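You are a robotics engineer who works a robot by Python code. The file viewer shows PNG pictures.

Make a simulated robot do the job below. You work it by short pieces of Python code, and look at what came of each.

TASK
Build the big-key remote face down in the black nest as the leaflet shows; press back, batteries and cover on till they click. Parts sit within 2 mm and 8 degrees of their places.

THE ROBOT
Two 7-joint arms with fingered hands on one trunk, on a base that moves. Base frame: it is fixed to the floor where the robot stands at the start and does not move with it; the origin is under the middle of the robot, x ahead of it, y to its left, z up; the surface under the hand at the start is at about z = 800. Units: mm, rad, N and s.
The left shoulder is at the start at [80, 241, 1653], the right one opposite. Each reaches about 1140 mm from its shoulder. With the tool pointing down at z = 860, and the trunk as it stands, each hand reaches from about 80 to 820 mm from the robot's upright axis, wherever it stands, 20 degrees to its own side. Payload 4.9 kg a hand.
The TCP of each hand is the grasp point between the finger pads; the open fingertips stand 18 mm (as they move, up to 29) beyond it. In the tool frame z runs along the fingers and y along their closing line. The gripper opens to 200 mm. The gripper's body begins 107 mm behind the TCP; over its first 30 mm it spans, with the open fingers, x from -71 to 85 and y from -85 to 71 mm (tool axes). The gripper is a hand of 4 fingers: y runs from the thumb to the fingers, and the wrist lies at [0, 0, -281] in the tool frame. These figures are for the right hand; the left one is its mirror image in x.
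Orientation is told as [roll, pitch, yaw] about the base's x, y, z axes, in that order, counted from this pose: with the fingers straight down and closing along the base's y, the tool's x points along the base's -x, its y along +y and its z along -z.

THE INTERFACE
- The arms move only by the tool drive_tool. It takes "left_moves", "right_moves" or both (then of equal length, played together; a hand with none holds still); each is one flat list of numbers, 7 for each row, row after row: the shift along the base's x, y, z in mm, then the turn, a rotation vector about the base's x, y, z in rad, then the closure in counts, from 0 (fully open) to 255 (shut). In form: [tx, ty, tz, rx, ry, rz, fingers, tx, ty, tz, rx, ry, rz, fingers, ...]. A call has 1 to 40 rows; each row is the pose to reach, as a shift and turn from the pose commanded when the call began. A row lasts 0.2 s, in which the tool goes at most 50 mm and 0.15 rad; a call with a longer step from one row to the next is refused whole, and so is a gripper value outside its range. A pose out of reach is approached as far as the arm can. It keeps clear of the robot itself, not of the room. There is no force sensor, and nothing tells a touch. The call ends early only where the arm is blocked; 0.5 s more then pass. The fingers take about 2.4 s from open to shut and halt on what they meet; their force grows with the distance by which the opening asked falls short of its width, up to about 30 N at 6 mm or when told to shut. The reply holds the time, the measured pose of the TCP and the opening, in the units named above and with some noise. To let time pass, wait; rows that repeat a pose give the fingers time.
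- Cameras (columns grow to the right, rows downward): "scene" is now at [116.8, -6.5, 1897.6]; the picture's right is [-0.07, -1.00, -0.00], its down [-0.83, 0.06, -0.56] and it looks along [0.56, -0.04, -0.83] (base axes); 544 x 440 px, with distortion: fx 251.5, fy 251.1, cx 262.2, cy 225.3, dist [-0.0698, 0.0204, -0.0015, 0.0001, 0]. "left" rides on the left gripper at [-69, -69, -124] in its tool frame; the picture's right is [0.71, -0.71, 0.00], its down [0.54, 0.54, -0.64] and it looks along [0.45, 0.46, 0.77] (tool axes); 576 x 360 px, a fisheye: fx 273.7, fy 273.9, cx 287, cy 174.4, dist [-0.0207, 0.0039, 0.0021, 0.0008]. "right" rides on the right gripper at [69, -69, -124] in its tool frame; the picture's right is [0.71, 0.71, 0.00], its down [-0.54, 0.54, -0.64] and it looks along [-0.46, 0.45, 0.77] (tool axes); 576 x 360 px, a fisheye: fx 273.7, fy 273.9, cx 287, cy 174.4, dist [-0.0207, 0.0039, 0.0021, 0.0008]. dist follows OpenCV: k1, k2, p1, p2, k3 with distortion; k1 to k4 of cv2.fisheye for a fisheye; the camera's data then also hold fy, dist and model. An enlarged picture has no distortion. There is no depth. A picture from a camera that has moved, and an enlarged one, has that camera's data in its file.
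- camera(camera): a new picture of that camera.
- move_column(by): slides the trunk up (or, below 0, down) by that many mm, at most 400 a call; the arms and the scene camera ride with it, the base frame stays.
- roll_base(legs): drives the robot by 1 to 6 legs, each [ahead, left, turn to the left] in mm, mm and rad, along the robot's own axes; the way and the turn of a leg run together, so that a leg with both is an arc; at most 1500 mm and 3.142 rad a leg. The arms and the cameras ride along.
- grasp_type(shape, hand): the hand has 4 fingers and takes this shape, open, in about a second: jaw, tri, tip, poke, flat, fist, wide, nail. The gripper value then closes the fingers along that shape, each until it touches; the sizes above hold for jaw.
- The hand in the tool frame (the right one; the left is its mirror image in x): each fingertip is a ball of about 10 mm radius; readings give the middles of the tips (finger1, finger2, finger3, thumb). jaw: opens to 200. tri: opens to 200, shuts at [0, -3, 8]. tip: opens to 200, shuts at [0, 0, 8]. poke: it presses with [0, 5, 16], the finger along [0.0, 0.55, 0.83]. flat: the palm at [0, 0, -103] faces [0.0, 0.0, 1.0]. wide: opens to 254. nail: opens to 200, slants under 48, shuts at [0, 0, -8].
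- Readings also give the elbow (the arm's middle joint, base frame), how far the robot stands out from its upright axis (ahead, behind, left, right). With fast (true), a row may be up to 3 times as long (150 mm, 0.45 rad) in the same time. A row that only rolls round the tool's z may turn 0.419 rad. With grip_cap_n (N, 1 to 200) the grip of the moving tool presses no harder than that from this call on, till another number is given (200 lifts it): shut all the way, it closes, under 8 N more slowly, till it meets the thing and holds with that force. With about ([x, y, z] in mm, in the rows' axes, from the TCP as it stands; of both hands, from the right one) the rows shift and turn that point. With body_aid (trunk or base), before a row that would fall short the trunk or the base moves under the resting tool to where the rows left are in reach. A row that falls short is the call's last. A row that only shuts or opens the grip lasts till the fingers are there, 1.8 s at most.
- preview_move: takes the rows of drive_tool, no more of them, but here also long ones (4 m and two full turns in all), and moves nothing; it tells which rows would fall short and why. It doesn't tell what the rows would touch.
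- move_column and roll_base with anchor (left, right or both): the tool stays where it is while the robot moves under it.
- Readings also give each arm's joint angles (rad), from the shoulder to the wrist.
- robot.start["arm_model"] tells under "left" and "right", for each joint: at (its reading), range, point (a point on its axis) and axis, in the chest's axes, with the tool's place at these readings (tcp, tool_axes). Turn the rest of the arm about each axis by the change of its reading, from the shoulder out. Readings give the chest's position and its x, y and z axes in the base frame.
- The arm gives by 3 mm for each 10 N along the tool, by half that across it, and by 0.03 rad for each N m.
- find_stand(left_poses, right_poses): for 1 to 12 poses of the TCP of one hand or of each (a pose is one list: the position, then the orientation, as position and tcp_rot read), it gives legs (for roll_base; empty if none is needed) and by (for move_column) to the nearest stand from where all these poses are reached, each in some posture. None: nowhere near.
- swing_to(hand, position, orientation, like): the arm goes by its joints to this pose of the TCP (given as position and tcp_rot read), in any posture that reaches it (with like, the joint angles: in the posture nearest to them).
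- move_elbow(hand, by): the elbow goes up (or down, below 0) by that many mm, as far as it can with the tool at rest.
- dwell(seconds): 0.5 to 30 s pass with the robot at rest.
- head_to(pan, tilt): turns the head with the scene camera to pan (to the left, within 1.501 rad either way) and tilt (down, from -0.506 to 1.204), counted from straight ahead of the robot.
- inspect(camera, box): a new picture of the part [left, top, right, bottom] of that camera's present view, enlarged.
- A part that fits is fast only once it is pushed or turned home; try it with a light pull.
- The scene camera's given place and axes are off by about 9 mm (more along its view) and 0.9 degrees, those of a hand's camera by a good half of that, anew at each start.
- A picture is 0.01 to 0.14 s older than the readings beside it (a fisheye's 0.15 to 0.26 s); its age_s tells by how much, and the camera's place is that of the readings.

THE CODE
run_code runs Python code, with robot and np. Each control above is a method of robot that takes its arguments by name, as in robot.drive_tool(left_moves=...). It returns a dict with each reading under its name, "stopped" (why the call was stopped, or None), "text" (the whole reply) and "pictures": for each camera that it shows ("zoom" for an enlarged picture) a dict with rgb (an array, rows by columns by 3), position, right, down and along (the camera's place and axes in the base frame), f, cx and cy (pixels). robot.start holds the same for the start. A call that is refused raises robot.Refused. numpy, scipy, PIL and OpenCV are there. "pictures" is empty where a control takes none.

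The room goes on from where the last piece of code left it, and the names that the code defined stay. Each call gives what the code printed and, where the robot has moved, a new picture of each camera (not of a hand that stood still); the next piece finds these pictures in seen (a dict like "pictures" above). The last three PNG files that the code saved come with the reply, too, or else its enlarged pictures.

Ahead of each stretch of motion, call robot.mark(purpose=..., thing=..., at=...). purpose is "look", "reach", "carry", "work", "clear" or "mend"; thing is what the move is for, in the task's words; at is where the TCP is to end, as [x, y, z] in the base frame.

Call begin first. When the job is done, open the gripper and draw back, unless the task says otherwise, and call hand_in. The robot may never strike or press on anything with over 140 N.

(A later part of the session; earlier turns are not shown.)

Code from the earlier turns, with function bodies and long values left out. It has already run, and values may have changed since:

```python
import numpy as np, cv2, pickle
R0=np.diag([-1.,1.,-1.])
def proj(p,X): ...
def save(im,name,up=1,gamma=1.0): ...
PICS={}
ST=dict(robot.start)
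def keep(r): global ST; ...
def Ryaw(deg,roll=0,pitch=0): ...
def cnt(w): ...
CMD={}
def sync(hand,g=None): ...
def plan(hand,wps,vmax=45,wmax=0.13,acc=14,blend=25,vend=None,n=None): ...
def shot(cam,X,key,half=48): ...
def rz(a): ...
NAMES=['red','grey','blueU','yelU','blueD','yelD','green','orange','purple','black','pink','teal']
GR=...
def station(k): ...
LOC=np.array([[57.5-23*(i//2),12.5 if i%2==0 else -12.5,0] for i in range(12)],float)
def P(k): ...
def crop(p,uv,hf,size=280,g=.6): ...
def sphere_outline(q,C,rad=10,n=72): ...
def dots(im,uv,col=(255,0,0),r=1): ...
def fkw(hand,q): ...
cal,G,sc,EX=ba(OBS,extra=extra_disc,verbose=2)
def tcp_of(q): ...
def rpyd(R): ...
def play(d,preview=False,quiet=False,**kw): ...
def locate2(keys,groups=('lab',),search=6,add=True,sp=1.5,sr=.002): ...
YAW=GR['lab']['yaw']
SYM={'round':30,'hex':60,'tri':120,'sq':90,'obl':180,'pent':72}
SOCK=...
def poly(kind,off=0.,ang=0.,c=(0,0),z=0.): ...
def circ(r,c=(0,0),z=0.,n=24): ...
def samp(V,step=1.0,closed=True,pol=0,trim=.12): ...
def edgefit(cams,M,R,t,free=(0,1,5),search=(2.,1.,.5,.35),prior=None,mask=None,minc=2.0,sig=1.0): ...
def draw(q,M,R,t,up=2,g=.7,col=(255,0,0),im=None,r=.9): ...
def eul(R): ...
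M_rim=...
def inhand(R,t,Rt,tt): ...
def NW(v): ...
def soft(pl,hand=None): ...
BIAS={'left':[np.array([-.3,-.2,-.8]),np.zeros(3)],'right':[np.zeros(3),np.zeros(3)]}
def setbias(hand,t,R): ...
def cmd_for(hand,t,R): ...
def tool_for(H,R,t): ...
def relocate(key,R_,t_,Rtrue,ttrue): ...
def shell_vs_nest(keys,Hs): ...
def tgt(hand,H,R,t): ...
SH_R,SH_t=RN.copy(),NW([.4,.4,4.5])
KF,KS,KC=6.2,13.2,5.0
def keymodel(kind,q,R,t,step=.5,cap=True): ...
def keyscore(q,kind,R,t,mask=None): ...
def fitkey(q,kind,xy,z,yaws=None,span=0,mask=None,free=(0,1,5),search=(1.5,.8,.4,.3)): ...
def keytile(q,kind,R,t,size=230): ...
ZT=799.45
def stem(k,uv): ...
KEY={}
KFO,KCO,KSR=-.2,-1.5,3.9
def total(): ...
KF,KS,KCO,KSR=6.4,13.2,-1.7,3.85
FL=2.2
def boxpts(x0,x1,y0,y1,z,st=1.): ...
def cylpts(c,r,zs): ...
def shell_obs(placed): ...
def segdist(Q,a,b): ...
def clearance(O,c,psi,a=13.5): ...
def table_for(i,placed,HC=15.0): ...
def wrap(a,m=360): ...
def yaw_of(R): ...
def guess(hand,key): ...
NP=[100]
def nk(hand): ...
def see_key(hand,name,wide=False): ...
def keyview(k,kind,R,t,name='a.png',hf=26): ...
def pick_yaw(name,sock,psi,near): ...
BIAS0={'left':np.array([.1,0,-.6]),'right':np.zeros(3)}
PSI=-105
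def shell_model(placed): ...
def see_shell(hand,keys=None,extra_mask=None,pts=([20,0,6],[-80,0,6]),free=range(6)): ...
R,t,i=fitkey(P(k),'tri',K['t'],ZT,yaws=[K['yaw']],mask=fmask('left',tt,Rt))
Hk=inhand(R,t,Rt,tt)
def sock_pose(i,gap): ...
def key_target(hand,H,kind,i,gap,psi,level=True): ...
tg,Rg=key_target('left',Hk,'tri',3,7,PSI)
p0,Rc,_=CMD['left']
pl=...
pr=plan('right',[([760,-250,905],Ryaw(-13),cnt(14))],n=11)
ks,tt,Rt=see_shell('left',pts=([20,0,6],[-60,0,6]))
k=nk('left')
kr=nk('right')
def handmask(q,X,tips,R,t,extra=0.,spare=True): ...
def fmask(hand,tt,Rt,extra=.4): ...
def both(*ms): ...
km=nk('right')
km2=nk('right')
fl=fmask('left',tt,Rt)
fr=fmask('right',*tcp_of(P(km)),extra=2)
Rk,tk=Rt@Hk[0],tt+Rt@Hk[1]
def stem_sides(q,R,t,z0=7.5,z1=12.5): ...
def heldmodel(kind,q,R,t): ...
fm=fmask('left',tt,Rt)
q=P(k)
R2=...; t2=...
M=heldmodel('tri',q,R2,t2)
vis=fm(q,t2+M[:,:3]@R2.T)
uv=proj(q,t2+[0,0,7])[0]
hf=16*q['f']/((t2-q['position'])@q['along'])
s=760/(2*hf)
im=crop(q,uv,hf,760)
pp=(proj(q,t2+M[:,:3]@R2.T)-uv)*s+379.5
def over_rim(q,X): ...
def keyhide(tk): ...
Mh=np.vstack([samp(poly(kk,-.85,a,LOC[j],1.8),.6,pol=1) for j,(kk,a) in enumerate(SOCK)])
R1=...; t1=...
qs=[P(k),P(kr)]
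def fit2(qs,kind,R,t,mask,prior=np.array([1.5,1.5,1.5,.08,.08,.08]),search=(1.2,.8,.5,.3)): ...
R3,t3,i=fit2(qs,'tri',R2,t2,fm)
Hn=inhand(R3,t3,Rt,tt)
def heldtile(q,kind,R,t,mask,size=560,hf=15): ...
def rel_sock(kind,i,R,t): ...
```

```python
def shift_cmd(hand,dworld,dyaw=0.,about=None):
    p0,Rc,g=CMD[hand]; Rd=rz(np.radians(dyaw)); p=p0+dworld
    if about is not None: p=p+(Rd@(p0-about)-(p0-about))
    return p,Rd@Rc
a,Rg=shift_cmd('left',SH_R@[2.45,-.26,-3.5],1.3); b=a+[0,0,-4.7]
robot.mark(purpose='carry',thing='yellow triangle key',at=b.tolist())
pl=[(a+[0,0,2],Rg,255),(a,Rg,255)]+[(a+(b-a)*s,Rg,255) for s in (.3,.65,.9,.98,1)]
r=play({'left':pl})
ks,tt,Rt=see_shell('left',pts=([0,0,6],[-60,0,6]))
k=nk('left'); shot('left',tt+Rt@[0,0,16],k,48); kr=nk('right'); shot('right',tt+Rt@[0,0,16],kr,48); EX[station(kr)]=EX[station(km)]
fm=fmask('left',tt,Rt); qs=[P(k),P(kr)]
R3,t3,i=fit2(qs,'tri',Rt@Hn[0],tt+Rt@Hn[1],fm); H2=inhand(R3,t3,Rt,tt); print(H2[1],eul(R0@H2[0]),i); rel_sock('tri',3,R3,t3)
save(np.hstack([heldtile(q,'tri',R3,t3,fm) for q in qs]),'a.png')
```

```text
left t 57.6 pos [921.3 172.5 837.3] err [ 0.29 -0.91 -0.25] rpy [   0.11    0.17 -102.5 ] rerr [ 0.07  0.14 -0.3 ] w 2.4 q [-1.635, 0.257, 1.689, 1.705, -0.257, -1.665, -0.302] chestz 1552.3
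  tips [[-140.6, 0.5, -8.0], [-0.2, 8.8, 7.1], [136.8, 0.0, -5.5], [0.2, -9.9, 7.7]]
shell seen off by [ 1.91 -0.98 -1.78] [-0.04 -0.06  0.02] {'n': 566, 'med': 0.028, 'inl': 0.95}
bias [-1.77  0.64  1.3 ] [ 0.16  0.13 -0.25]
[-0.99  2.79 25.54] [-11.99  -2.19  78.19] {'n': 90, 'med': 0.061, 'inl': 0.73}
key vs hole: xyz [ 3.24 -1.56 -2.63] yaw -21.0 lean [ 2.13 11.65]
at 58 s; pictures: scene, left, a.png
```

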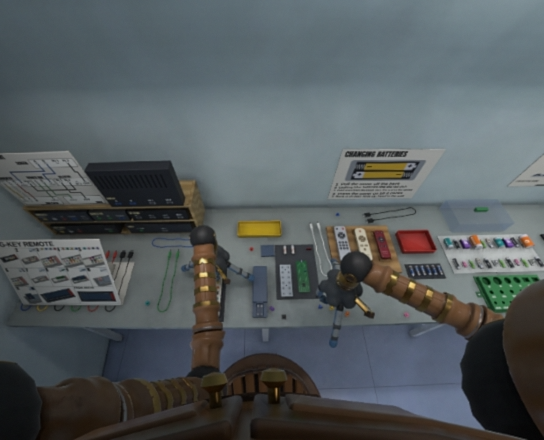

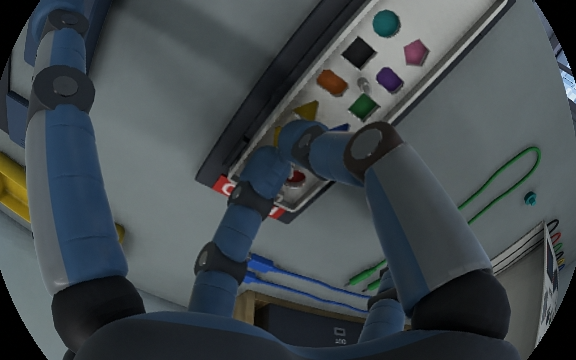

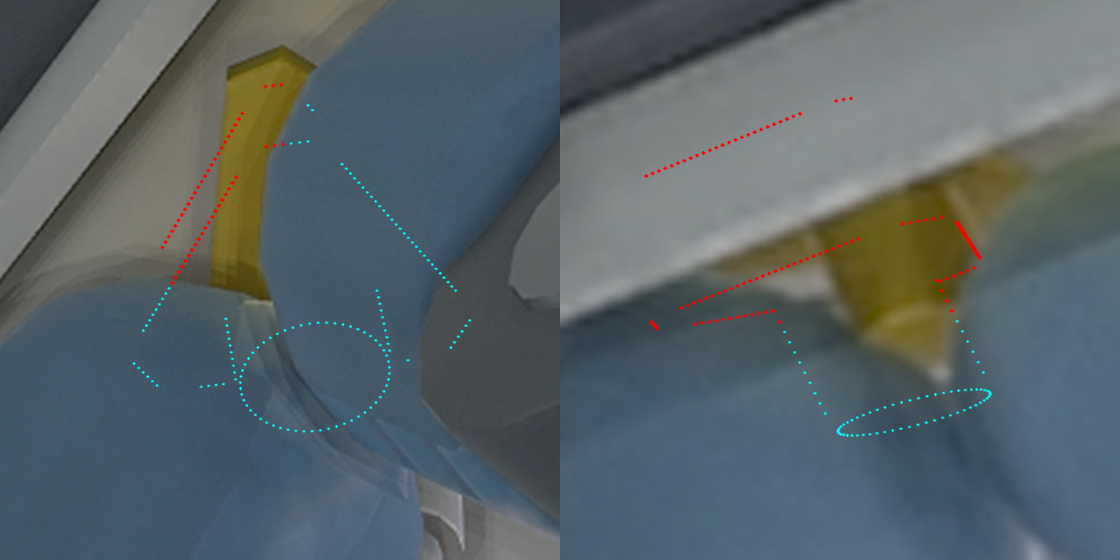

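```python
robot.mark(purpose='clear',thing='yellow triangle key',at=[921,173,868])
p0,Rc,_=CMD['left']
pl=[(p0+[0,0,z],Rc,g) for z,g in [(3,cnt(5)),(9,cnt(15)),(18,cnt(15)),(26,cnt(15)),(30,cnt(15)),(30.8,cnt(15)),(31,cnt(15))]]
r=play({'left':pl},grip_cap_n=200)
PLACED=[3]
ks,tt,Rt=see_shell('left',pts=([0,0,6],[-60,0,6]))
def check_key(hand,i,tt,Rt,name='a.png'):
    Rk,tk=sock_pose(i,-KC); k=nk(hand); shot(hand,tk+[0,0,7],k,48); q=P(k); kind=SOCK[i][0]; fm=fmask(hand,tt,Rt)
    R,t,inf=edgefit([q],keymodel(kind,q,Rk,tk,.4,cap=False),Rk,tk,free=(0,1,5),search=(1.5,.8,.4),mask=fm,minc=1); print(NAMES[i],inf); rel_sock(kind,i,R,t)
    keyview(k,kind,R,t,name); return k
k=check_key('left',3,tt,Rt); shot('scene',NW([20,0,6]),'s_',40); save(PICS['s_']['rgb'],'b.png',1.5,.7)
```

```text
left t 59.2 pos [920.5 171.5 868. ] err [-0.51 -1.91 -0.55] rpy [   0.17    0.17 -102.5 ] rerr [ 0.06  0.08 -0.3 ] w 15.6 q [-1.625, 0.262, 1.667, 1.772, -0.265, -1.735, -0.311] chestz 1552.2
  tips [[-145.7, -0.3, -13.2], [-0.3, 16.4, 8.0], [145.9, 0.0, -13.1], [-0.4, -16.8, 7.4]]
shell seen off by [ 2.01 -1.15 -0.16] [-0.1  -0.1  -0.01] {'n': 717, 'med': 0.033, 'inl': 0.97}
bias [-2.07  0.4  -0.55] [ 0.24  0.14 -0.22]
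yelU {'n': 116, 'med': 0.028, 'inl': 0.7}
key vs hole: xyz [ 0.34 -0.17 -5.  ] yaw -0.1 lean [0. 0.]
at 59 s; pictures: scene, left, a.png, b.png
```

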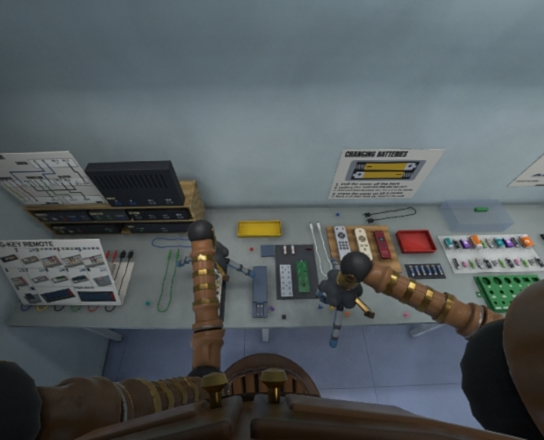

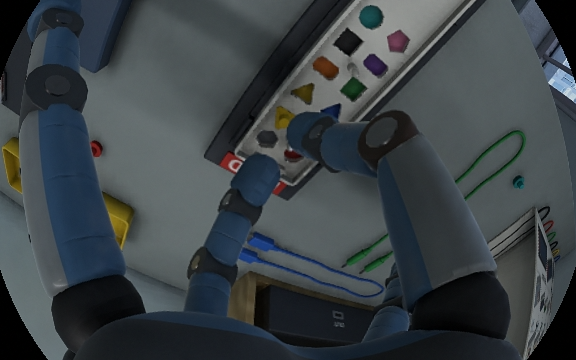

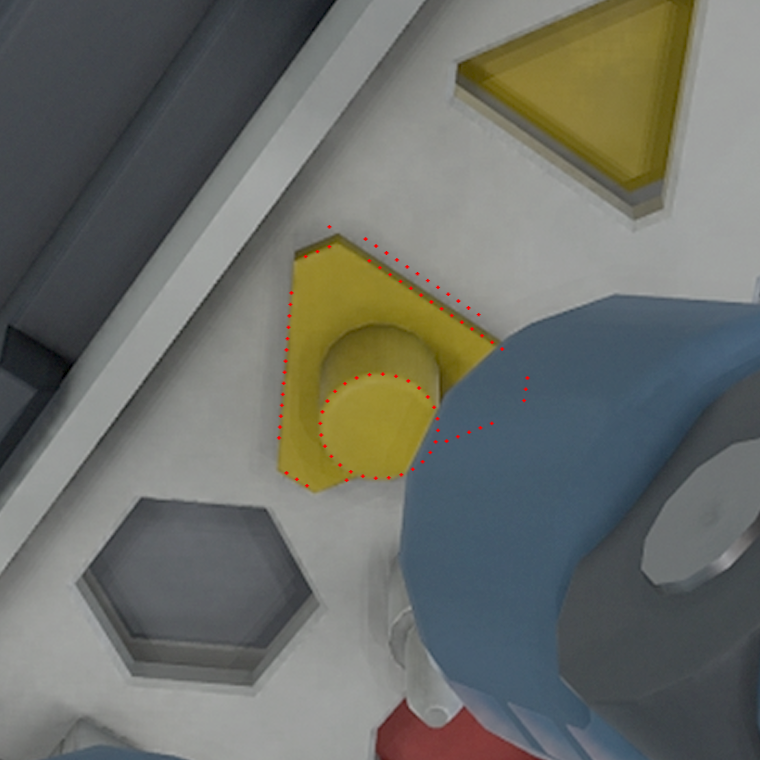

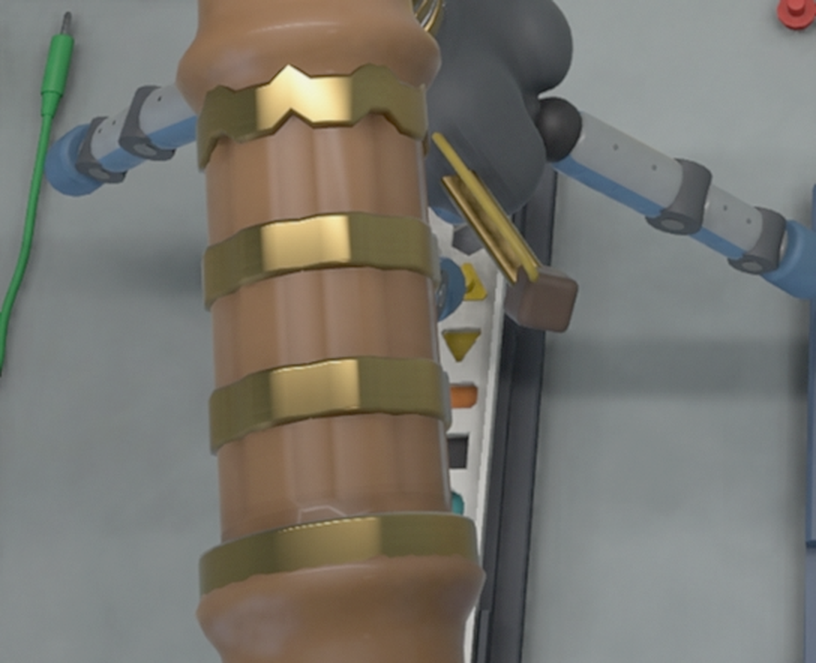

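```python
HC=14.2
ywL=pick_yaw('red',0,-130,-110); ywR=pick_yaw('blueN',2,-68,-40); print(ywL,ywR)
tl=KEY['red']['t']+[0,0,HC+8+32]; tr=KEY['blueN']['t']+[0,0,HC+8+32]
pl=soft(plan('left',[([985,100,870],Ryaw(-102+(ywL+102)*.6),cnt(15)),(tl,Ryaw(ywL),cnt(15))],vmax=40,acc=12))
CMD['right'][2]=cnt(18)
pr=soft(plan('right',[(tr,Ryaw(ywR),cnt(18))],vmax=40,wmax=.14,acc=14))
print(len(pl),len(pr),play({'left':pl,'right':pr},preview=True))
robot.mark(purpose='reach',thing='red round key',at=tl.tolist())
r=play({'left':pl,'right':pr},grip_cap_n=200)
k,R,t=see_key('left','red'); keyview(k,'round',R,t)
k,R,t=see_key('right','blueN'); keyview(k,'tri',R,t,'b.png')
```

```text
-123.22135936496997 -60.46546074717393
10 10 every row is in reach
left fingertips at the last pose, as now bent (base frame): [[965.0, -90.0, 866.0], [1059.0, 22.0, 844.0], [1125.0, 154.0, 865.0], [1030.0, 41.0, 844.0]]
right fingertips at the last pose, as now bent (base frame): [[695.0, -96.0, 866.0], [782.0, -214.0, 845.0], [839.0, -350.0, 866.0], [752.0, -231.0, 845.0]]
left t 61.8 pos [1045.6   31.3  852.7] err [ 0.15 -0.82 -0.95] rpy [  -0.11    0.   -123.01] rerr [0.06 0.1  0.21] w 15.6 q [-1.044, 0.576, 1.133, 1.257, -0.515, -1.532, -0.576] chestz 1552.1
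  tips [[-145.7, -0.3, -13.2], [-0.3, 16.4, 8.0], [145.9, 0.0, -13.1], [-0.4, -16.8, 7.4]]
right t 61.8 pos [ 767.4 -223.6  852.7] err [-0.49  0.15 -0.95] rpy [  0.06   0.17 -60.5 ] rerr [ 0.18  0.03 -0.04] w 17.3 q [1.587, 0.806, -2.372, 2.072, 0.531, -1.447, 0.38] chestz 1552.1
  tips [[145.5, -0.5, -13.1], [1.1, 19.1, 7.7], [-145.4, -0.3, -13.4], [-0.6, -18.1, 8.5]]
red was [1045.45   32.12  799.45] 6.8 now [1046.78   30.21  799.45] 6.3 {'n': 105, 'med': 0.044, 'inl': 0.94, 'score': 4.34} | rel tcp [  1.15  -1.68 -53.07]
bias [ 0.18 -0.22 -1.13] [0.06 0.1  0.19]
blueN was [ 767.89 -223.75  799.45] 7.5 now [ 770.6  -226.14  799.45] 8.2 {'n': 82, 'med': 0.047, 'inl': 0.9, 'score': 4.08} | rel tcp [  2.79  -3.02 -53.65]
bias [-0.09  0.63 -0.55] [ 0.17  0.07 -0.09]
at 62 s; pictures: scene, right, left, a.png, b.png
```

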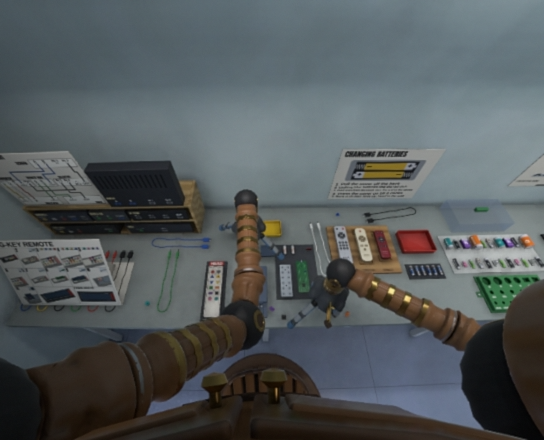

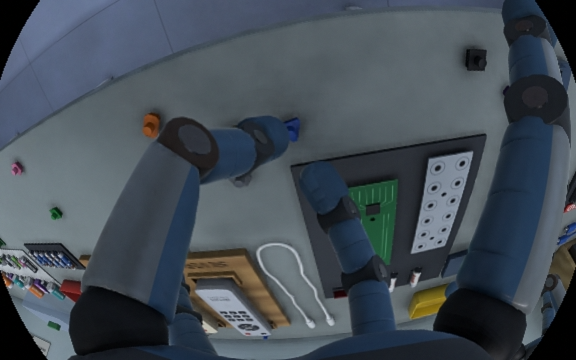

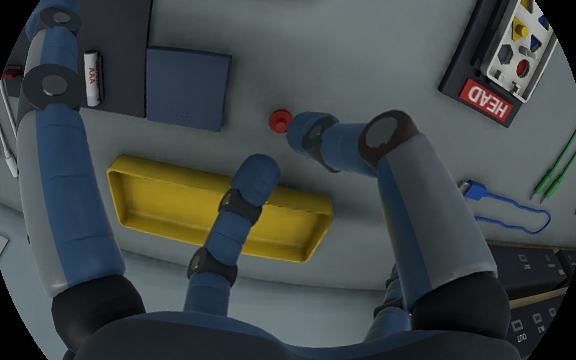

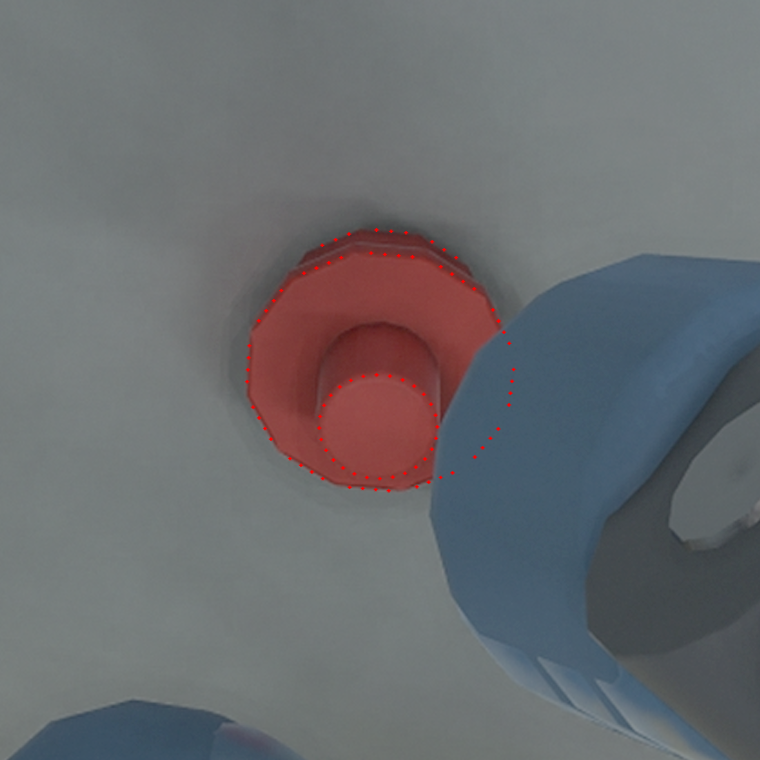

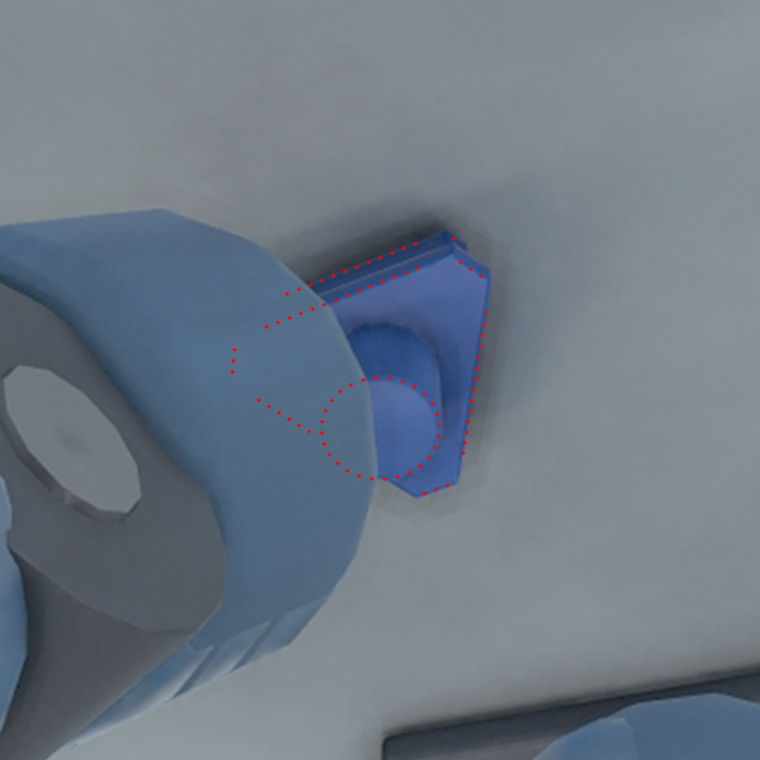

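```python
kL='l%d'%(NP[0]-1); kR='r%d'%NP[0]; print(kL in PICS,kR in PICS)
ks,ttL,RtL=see_shell('left',pts=([55,0,6],[10,0,6]))
K=KEY['red']; R,t,i=fitkey(P(kL),'round',K['t'],ZT,yaws=[0,8,16,24],span=1,mask=fmask('left',ttL,RtL)); print(t,eul(R),i,'rel',t-ttL); K['t']=t; K['yaw']=eul(R)[2]
R_,t_,i=edgefit([P(kL)],keymodel('round',P(kL),R,t),R,t,free=(0,1,2,5),search=(.5,.3),mask=fmask('left',ttL,RtL)); print(' free z',t_,i)
M_mat=np.vstack([samp(circ(3.05,l,0,20),1.,pol=1,trim=0) for l in LOC])
def see_mat(hand):
    k=nk(hand); shot(hand,GR['mat']['C'],k,70); tt,Rt=guess(hand,k); Rm=rz(GR['mat']['yaw'])
    R1,t1,i=edgefit([P(k)],M_mat,Rm,GR['mat']['C'],free=range(6),search=(3,2,1,.4),prior=np.array([3,3,3,.002,.002,.004]),mask=fmask(hand,tt,Rt,2),minc=3)
    print('mat seen off by',t1-GR['mat']['C'],eul(R1@Rm.T),i); tt,Rt=relocate(k,R1,t1,Rm,GR['mat']['C']); setbias(hand,tt,Rt); return k,tt,Rt
km,ttR,RtR=see_mat('right')
K=KEY['blueN']; R,t,i=fitkey(P(kR),'tri',K['t'],ZT,yaws=[K['yaw']],span=2,mask=fmask('right',ttR,RtR)); print(t,eul(R),i,'rel',t-ttR); K['t']=t; K['yaw']=eul(R)[2]
R_,t_,i=edgefit([P(kR)],keymodel('tri',P(kR),R,t),R,t,free=(0,1,2,5),search=(.5,.3),mask=fmask('right',ttR,RtR)); print(' free z',t_,i)
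save(draw(P(km),M_mat,rz(GR['mat']['yaw']),GR['mat']['C']),'a.png',.7)
```

```text
True True
shell seen off by [ 1.34 -2.41 -0.3 ] [-0.18  0.04  0.1 ] {'n': 637, 'med': 0.04, 'inl': 0.93}
bias [-1.44  1.8  -1.2 ] [0.24 0.06 0.09]
[1045.14   32.37  799.45] [0.   0.   6.17] {'n': 105, 'med': 0.046, 'inl': 0.92, 'score': 4.34} rel [  1.13  -1.54 -53.  ]
 free z [1045.57   32.41  798.66] {'n': 101, 'med': 0.02, 'inl': 0.97}
mat seen off by [ 1.65 -2.02  1.28] [0.09 0.1  0.19] {'n': 240, 'med': 0.038, 'inl': 0.99}
bias [-2.2   3.12 -1.85] [ 0.09 -0.03 -0.29]
[ 767.87 -223.61  799.45] [0.   0.   8.02] {'n': 81, 'med': 0.043, 'inl': 0.94, 'score': 4.11} rel [  2.18  -2.98 -52.35]
 free z [ 767.48 -223.54  800.15] {'n': 80, 'med': 0.034, 'inl': 0.94}
at 62 s; pictures: a.png
```

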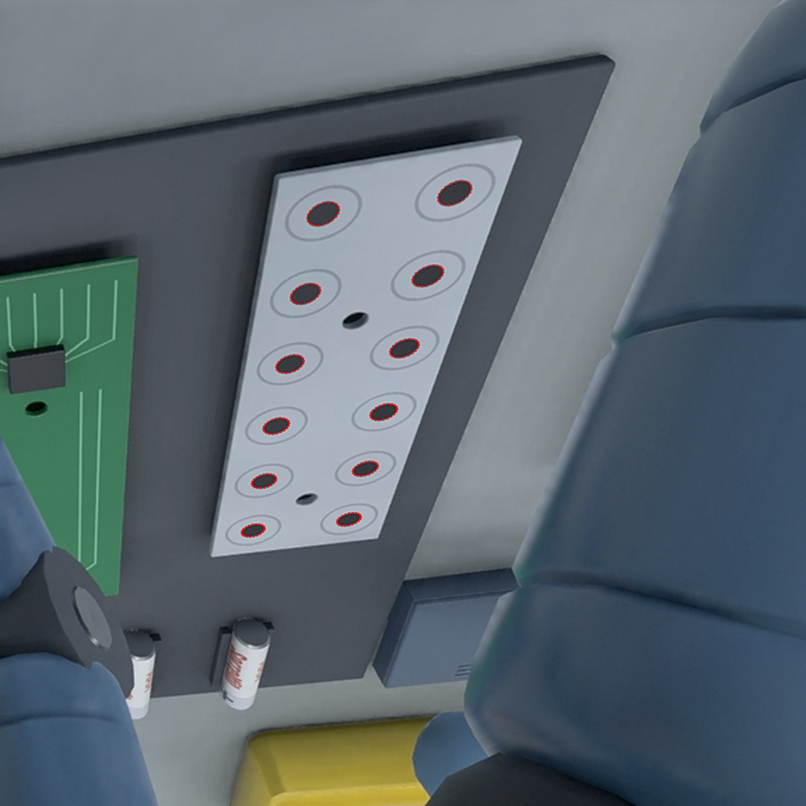

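```python
def key_in_tool(hand,name,view='a.png'):
    """after a short move: keep the last bias, measure the key against the hand, depth from its size and the bias"""
    K=KEY[name]; k=nk(hand); shot(hand,K['t']+[0,0,6],k,48); return k
def descend(hand,name,w):
    K=KEY[name]; tg,_=cmd_for(hand,K['t']+[0,0,HC+8],CMD[hand][1]); Rg=CMD[hand][1]; g=CMD[hand][2]
    return soft(plan(hand,[(tg+[0,0,12],Rg,g),(tg,Rg,g)],vmax=14,acc=6,blend=5)),tg
def see_grip(hand,name,ref,view='a.png'):
    if ref=='mat': _,tt,Rt=see_mat(hand)
    elif ref is None: tt,Rt=None,None
    else: _,tt,Rt=see_shell(hand,pts=ref)
    K=KEY[name]; k=nk(hand); shot(hand,K['t']+[0,0,6],k,48)
    if tt is None:
        b0=BIAS0[hand].copy(); BIAS0[hand]=BIAS[hand][0]+[0,0,.4]; tt,Rt=guess(hand,k); BIAS0[hand]=b0
    fm=fmask(hand,tt,Rt); R,t,i=fitkey(P(k),K['kind'],K['t'],ZT,yaws=[K['yaw']],span=1,mask=fm)
    _,tz,_=edgefit([P(k)],keymodel(K['kind'],P(k),R,t),R,t,free=(0,1,2,5),search=(.5,.3),mask=fm)
    H=inhand(R,t,Rt,tt); print(name,t,round(eul(R)[2],1),i,'in tool',H[1],'| by size',Rt.T@(tz-tt)); keyview(k,K['kind'],R,t,view,18); return H,t,tt,Rt
pl,tg=descend('left','red',15)
robot.mark(purpose='reach',thing='red round key',at=tg.tolist())
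r=play({'left':pl})
H,t,tt,Rt=see_grip('left','red',([55,0,6],[10,0,6]))
```

```text
left t 63.0 pos [1047.3   29.9  822.4] err [ 0.71 -0.67 -0.45] rpy [  -0.17   -0.11 -123.01] rerr [-0.    0.21  0.21] w 15.6 q [-1.011, 0.574, 1.121, 1.169, -0.513, -1.459, -0.555] chestz 1552.1
  tips [[-145.7, -0.3, -13.2], [-0.3, 16.4, 8.0], [145.9, 0.0, -13.1], [-0.4, -16.8, 7.4]]
shell seen off by [ 2.61 -1.96 -0.73] [-0.24  0.05  0.07] {'n': 380, 'med': 0.039, 'inl': 0.91}
bias [-2.67  1.44 -0.58] [0.26 0.11 0.15]
red [1045.25   32.52  799.45] 6.8 {'n': 77, 'med': 0.04, 'inl': 0.97, 'score': 4.13} in tool [ 1.09  0.94 22.82] | by size [ 1.38  1.29 23.5 ]
at 63 s; pictures: scene, left, a.png
```

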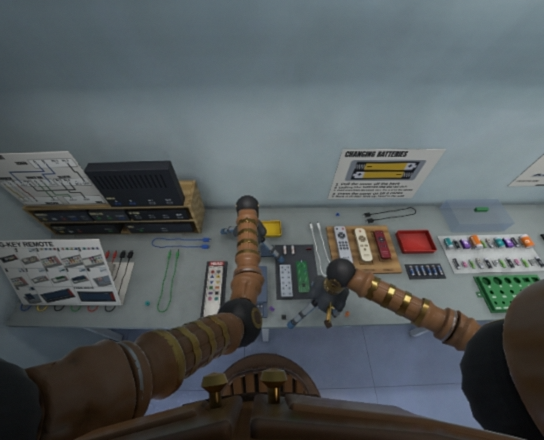

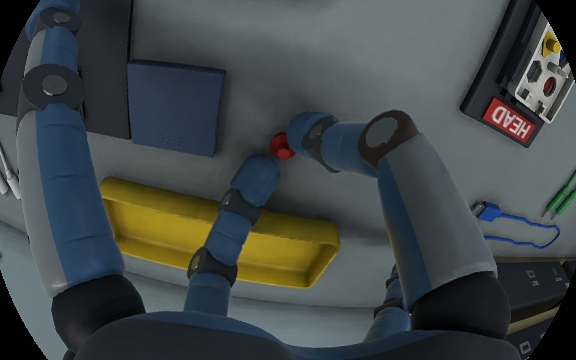

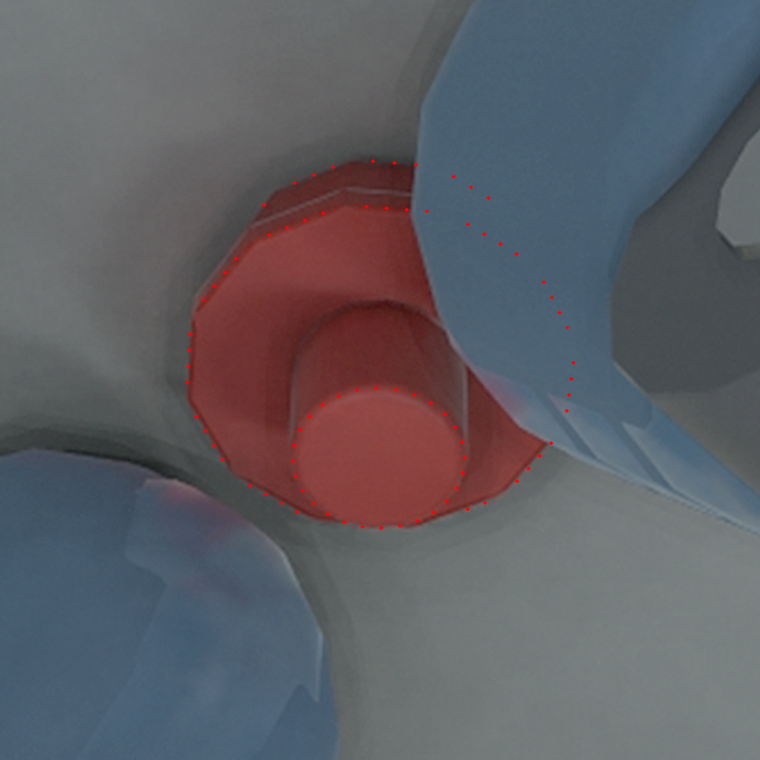

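```python
import os,glob
print(t,tt,H[1],CMD['left'][0],BIAS['left'])
KEY['red']['t']=t.copy()
Rg=CMD['left'][1]; g=CMD['left'][2]
tg,_=cmd_for('left',t+[0,0,HC+8],Rg)
print('shift',tg-CMD['left'][0],HC)
robot.mark(purpose='reach',thing='red key',at=[float(x) for x in tg])
play({'left':[(tg,Rg,g),(tg,Rg,g),(tg,Rg,255)]},grip_cap_n=1)
H,t,tt,Rt=see_grip('left','red',[[60,0,6]])
```

```text
[1045.25   32.52  799.45] [1043.91   32.01  822.28] [ 1.09  0.94 22.82] [1046.59   30.57  822.85] [array([-2.67,  1.44, -0.58]), array([0., 0., 0.])]
shift [ 1.34  0.51 -0.63] 14.2
left t 64.4 pos [1047.3   30.2  821.2] err [-0.62 -0.88 -1.03] rpy [  -0.11   -0.11 -122.96] rerr [-0.03  0.16  0.26] w 11.1 q [-1.007, 0.576, 1.119, 1.166, -0.513, -1.457, -0.555] chestz 1552.0
  tips [[-142.7, 0.0, -9.5], [-0.3, 14.4, 6.3], [144.0, -0.2, -11.0], [-0.4, -14.8, 7.5]]
shell seen off by [ 2.24 -1.96 -1.22] [-0.26  0.03  0.01] {'n': 180, 'med': 0.04, 'inl': 0.89}
bias [-2.44  1.2  -0.25] [0.27 0.09 0.2 ]
red [1046.62   32.38  799.45] 2.2 {'n': 60, 'med': 0.034, 'inl': 0.95, 'score': 3.85} in tool [ 0.63  0.99 22.53] | by size [ 0.81  1.22 22.96]
at 64 s; pictures: scene, left, a.png
```

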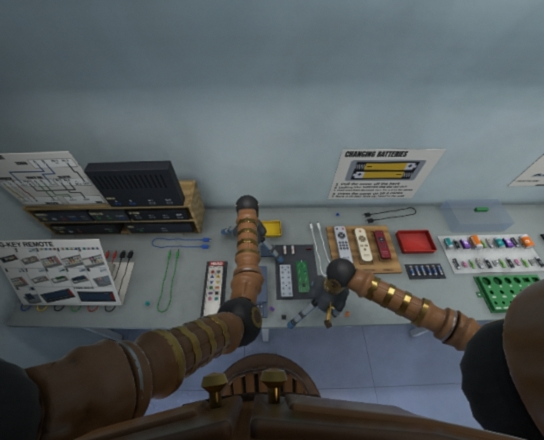

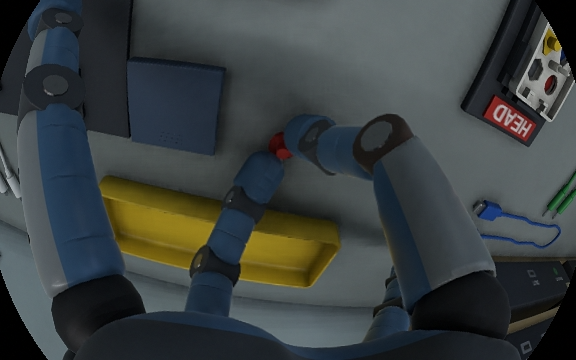

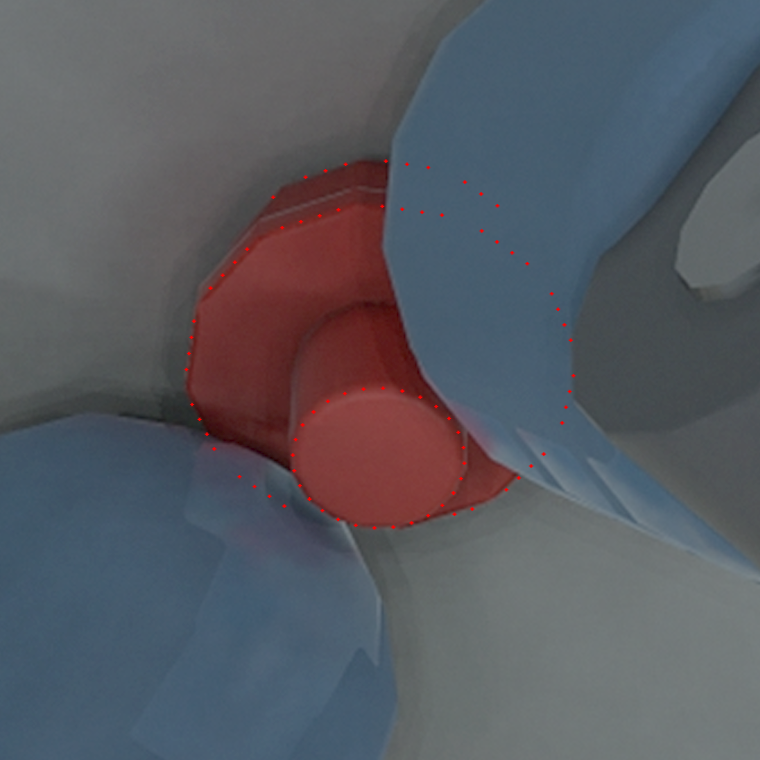

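```python
for j in range(4):
    r=robot.camera(camera='left'); 
    print(r.get('clock'),r.get('left_gripper_width'),r.get('left_fingertips'))
print(r['text'][:1500])
print(KFO,KCO,KSR)
H,t,tt,Rt=see_grip('left','red',[[60,0,6]])
```

```text
None None None
None None None
None None None
None None None
taken
-0.2 -1.7 3.85
shell seen off by [ 2.24 -1.94 -1.22] [-0.26  0.04  0.  ] {'n': 181, 'med': 0.042, 'inl': 0.88}
bias [-2.44  1.2  -0.22] [0.27 0.09 0.2 ]
red [1046.64   32.36  799.45] 2.0 {'n': 59, 'med': 0.044, 'inl': 0.95, 'score': 3.89} in tool [ 0.63  1.01 22.55] | by size [ 0.82  1.23 23.  ]
at 64 s; pictures: a.png
```

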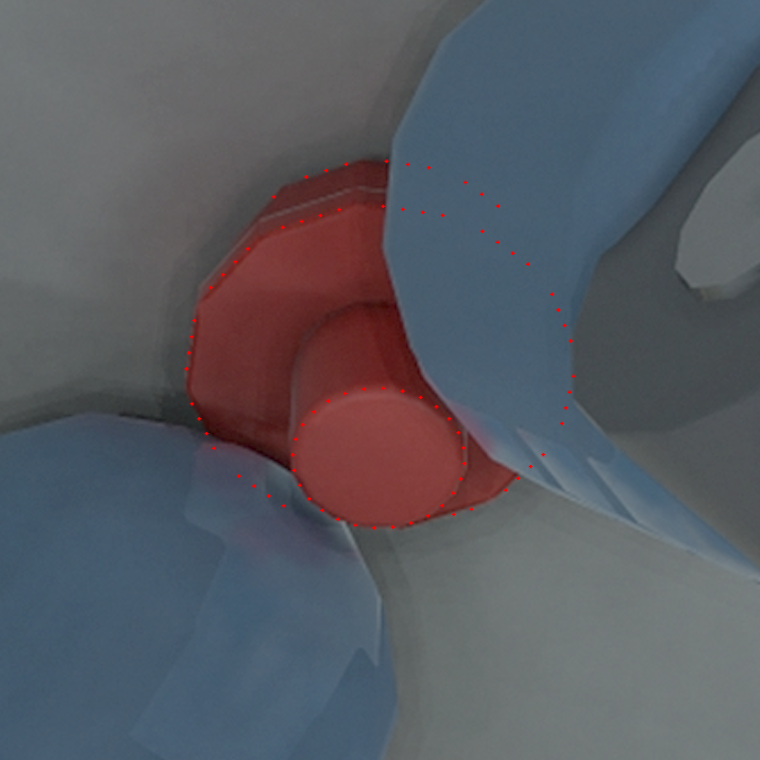

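```python
def tipgap(hand):
    T_=np.array(ST[hand+'_fingertips']); return float(np.linalg.norm(T_[1]-T_[3]))
def at_hole(hand,name,i,H,pts=None,view='a.png'):
    kind=KEY[name]['kind']; tg=CMD[hand][0]+BIAS[hand][0]; tk0=tg+CMD[hand][1]@H[1]
    ks,tt,Rt=see_shell(hand,extra_mask=keyhide(tk0),**({} if pts is None else dict(pts=pts)))
    k=nk(hand); shot(hand,tt+Rt@H[1]+[0,0,7],k,48); q=P(k); m=both(fmask(hand,tt,Rt),over_rim)
    R,t,inf=fit2([q],kind,Rt@H[0],tt+Rt@H[1],m,prior=np.array([1.5,1.5,1.0,.08,.08,.1]),search=(2,1.2,.8,.5,.3))
    Hn=inhand(R,t,Rt,tt); print(name,inf,'in tool',Hn[1],'was',H[1]); rel_sock(kind,i,R,t); save(heldtile(q,kind,R,t,m,760,18),view)
    return Hn,R,t,tt,Rt,k
Hr=H
p0,Rc,g=CMD['left']
pt,Rt_=key_target('left',Hr,'round',0,9,-128,level=False)
print(pt,rpyd(Rt_))
robot.mark(purpose='carry',thing='red key',at=[float(x) for x in pt])
play({'left':[(p0+[0,0,2],Rc,255),(p0+[0,0,7],Rc,255),(p0+[0,0,13],Rc,255)]},grip_cap_n=1)
print('gap',tipgap('left'))
k=nk('left'); shot('left',CMD['left'][0]+BIAS['left'][0]-[0,0,15],k,48); save(PICS[k]['rgb'],'b.png',gamma=.7)
```

```text
[944.29 196.91 847.71] [   0.23   -0.16 -128.41]
left t 65.5 pos [1046.3   30.1  834.4] err [-1.62 -0.98 -0.83] rpy [  -0.11    0.   -123.01] rerr [0.06 0.1  0.21] w 0.1 q [-1.021, 0.572, 1.119, 1.204, -0.508, -1.489, -0.56] chestz 1552.0
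  tips [[-141.7, 0.5, -9.6], [0.5, 9.5, 8.2], [145.9, 0.3, -12.9], [-0.7, -10.1, 8.8]]
gap 19.645864704817654
at 66 s; pictures: scene, left, b.png
```

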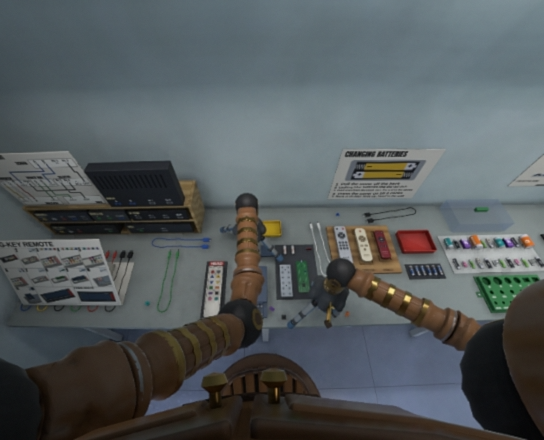

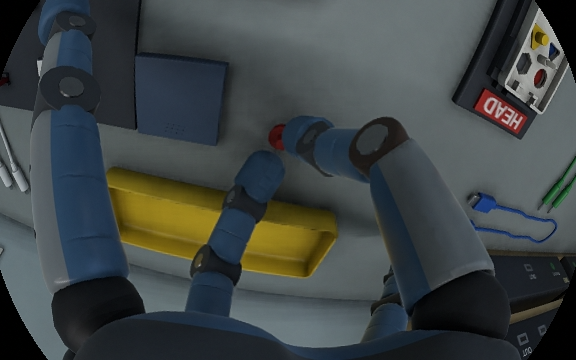

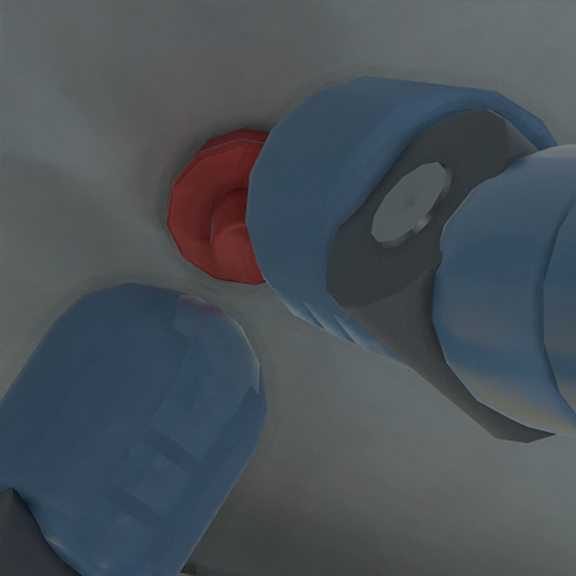

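```python
p0,Rc,g=CMD['left']
robot.mark(purpose='mend',thing='red key',at=[float(x) for x in p0])
play({'left':[(p0,Rc,cnt(16)),(p0,Rc,cnt(16))]},grip_cap_n=200)
KEY['red'].update(t=t.copy(),yaw=2.0)
H,t,tt,Rt=see_grip('left','red',[[60,0,6]])
```

```text
left t 66.6 pos [1046.1   30.1  834.3] err [-1.82 -0.98 -0.93] rpy [  -0.11   -0.11 -123.01] rerr [-0.03  0.16  0.21] w 16.8 q [-1.021, 0.572, 1.119, 1.203, -0.508, -1.489, -0.56] chestz 1552.0
  tips [[-144.9, 0.1, -12.3], [-0.2, 17.2, 8.1], [145.9, 0.3, -12.9], [0.2, -17.3, 8.1]]
shell seen off by [ 2.09 -2.45 -0.37] [-0.28  0.1   0.13] {'n': 238, 'med': 0.046, 'inl': 0.93}
bias [-3.2   1.75 -1.23] [0.26 0.06 0.12]
red [1047.13   32.12  799.45] 3.0 {'n': 86, 'med': 0.04, 'inl': 0.95, 'score': 3.8} in tool [ 0.61  2.52 34.54] | by size [ 0.94  2.96 35.39]
at 67 s; pictures: scene, left, a.png
```

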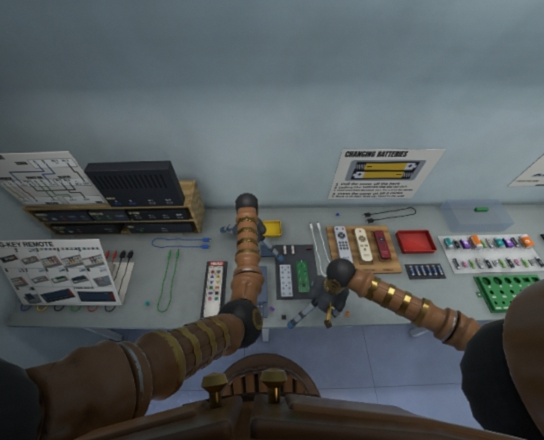

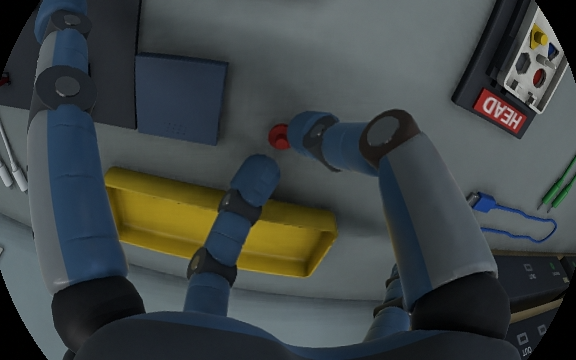

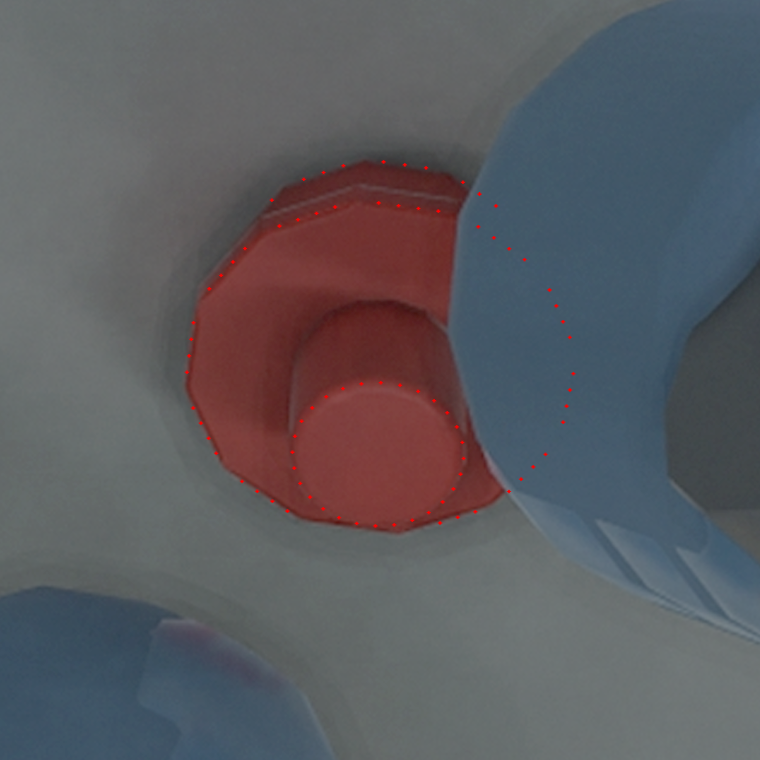

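```python
KEY['red'].update(t=t.copy(),yaw=3.0)
p0,Rc,g=CMD['left']
want=np.array([0,-.2,23.5])
d=Rt@(H[1]-want)-np.array([.4,-.25,.5])
tg=p0+d; print(d,tg)
robot.mark(purpose='mend',thing='red key',at=[float(x) for x in tg])
play({'left':soft(plan('left',[(tg,Rc,g)],vmax=10,acc=5))},grip_cap_n=200)
H,t,tt,Rt=see_grip('left','red',[[60,0,6]])
```

```text
[  2.2   -0.68 -11.54] [1050.12   30.4   823.68]
left t 67.7 pos [1049.5   28.9  823.8] err [-0.62 -1.5   0.12] rpy [  -0.11   -0.11 -122.96] rerr [-0.03  0.16  0.26] w 16.8 q [-0.998, 0.578, 1.11, 1.162, -0.513, -1.459, -0.553] chestz 1552.1
  tips [[-147.1, 0.4, -13.2], [-0.2, 17.2, 8.1], [145.9, 0.3, -12.9], [0.2, -17.3, 8.1]]
shell seen off by [ 2.09 -3.15 -0.38] [-0.49  0.26  0.13] {'n': 151, 'med': 0.054, 'inl': 0.85}
bias [-2.48  1.99 -0.41] [ 0.49 -0.13  0.08]
red [1046.73   32.36  799.45] 2.2 {'n': 86, 'med': 0.042, 'inl': 0.93, 'score': 3.91} in tool [-0.72 -0.68 23.82] | by size [-0.28 -0.13 24.89]
at 68 s; pictures: scene, left, a.png
```

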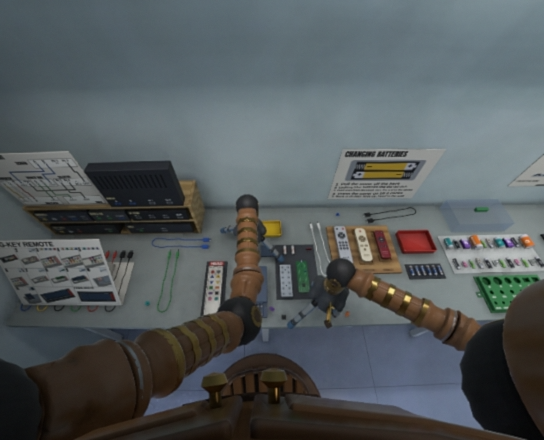

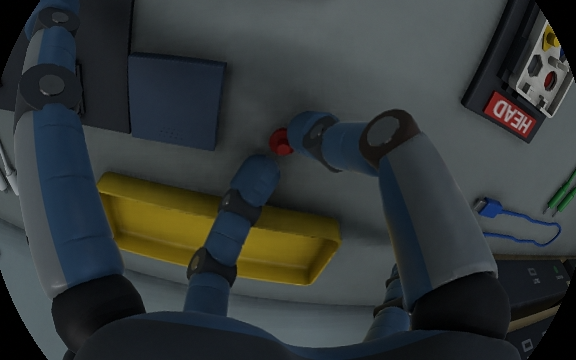

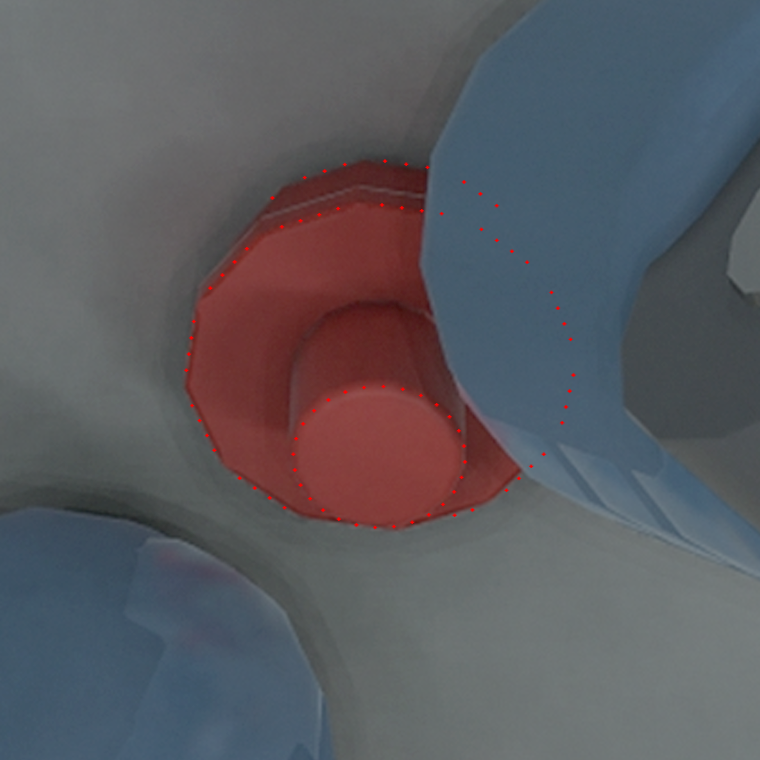

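```python
p0,Rc,g=CMD['left']
tg=p0+Rt@np.array([-.6,-.45,.15])
robot.mark(purpose='reach',thing='red key',at=[float(x) for x in tg])
play({'left':[(tg,Rc,g),(tg,Rc,255)]},grip_cap_n=1)
print(tipgap('left'))
H,t,tt,Rt=see_grip('left','red',[[60,0,6]])
```

```text
left t 69.2 pos [1049.3   29.1  822.2] err [-0.12 -1.05 -1.33] rpy [  -0.11   -0.11 -122.96] rerr [-0.03  0.16  0.26] w 6.4 q [-1.002, 0.576, 1.11, 1.164, -0.511, -1.461, -0.553] chestz 1552.0
  tips [[-142.7, -0.3, -9.9], [0.9, 11.9, 7.8], [142.2, 0.0, -10.1], [0.6, -13.3, 8.3]]
25.20674512903243
shell seen off by [ 2.49 -1.61 -1.14] [-0.24  0.01 -0.01] {'n': 179, 'med': 0.04, 'inl': 0.89}
bias [-2.35  1.26 -0.28] [0.25 0.1  0.22]
red [1048.41   31.74  799.45] 1.7 {'n': 38, 'med': 0.048, 'inl': 0.92, 'score': 3.6} in tool [ 0.94  1.04 23.8 ] | by size [ 1.08  1.22 24.15]
at 69 s; pictures: scene, left, a.png
```

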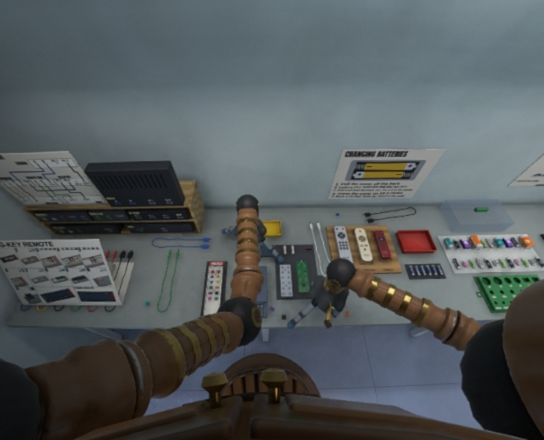

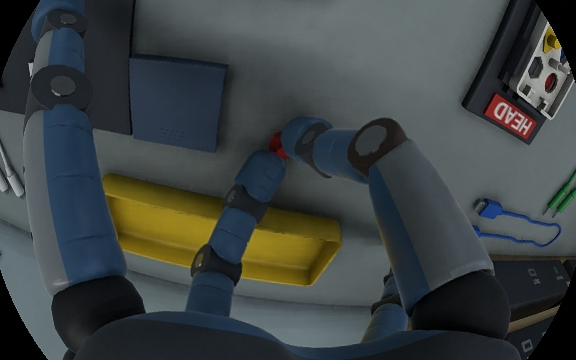

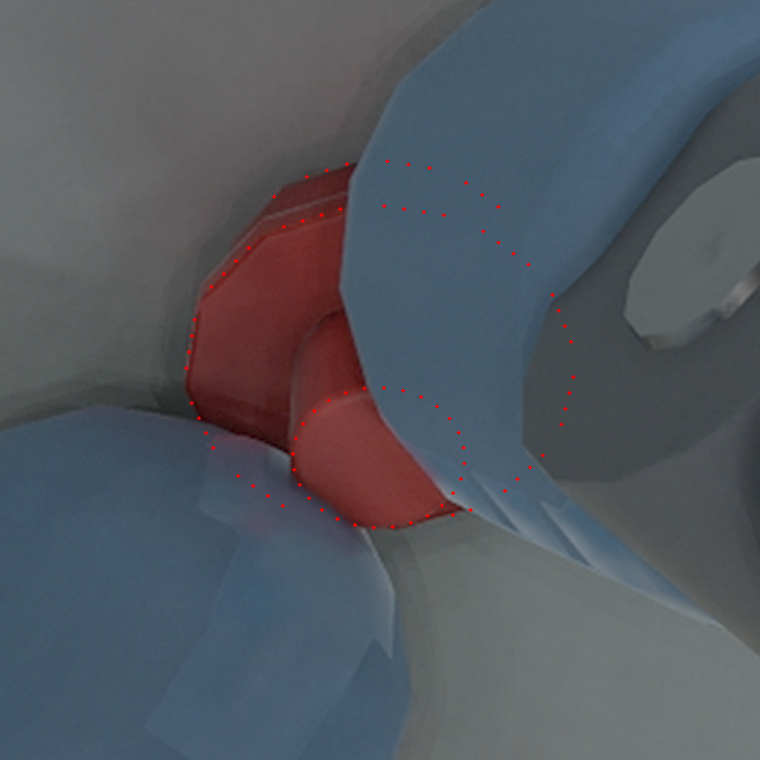

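```python
k='l%d'%NP[0]; q=P(k); T_=np.array(ST['left_fingertips'])
uv=proj(q,t+[0,0,12])[0]; hf=26*q['f']/((t-q['position'])@q['along']); size=900; s=size/(2*hf)
im=crop(q,uv,hf,size)
for j,c in [(1,(255,255,0)),(3,(0,255,0))]:
    o=sphere_outline(q,tt+Rt@T_[j]); 
    o=np.array(o)
    if o.shape[1]==3: o=proj(q,o)
    dots(im,(o-uv)*s+size/2-.5,c,1.3)
save(im,'a.png')
```

```text
at 69 s; pictures: a.png
```

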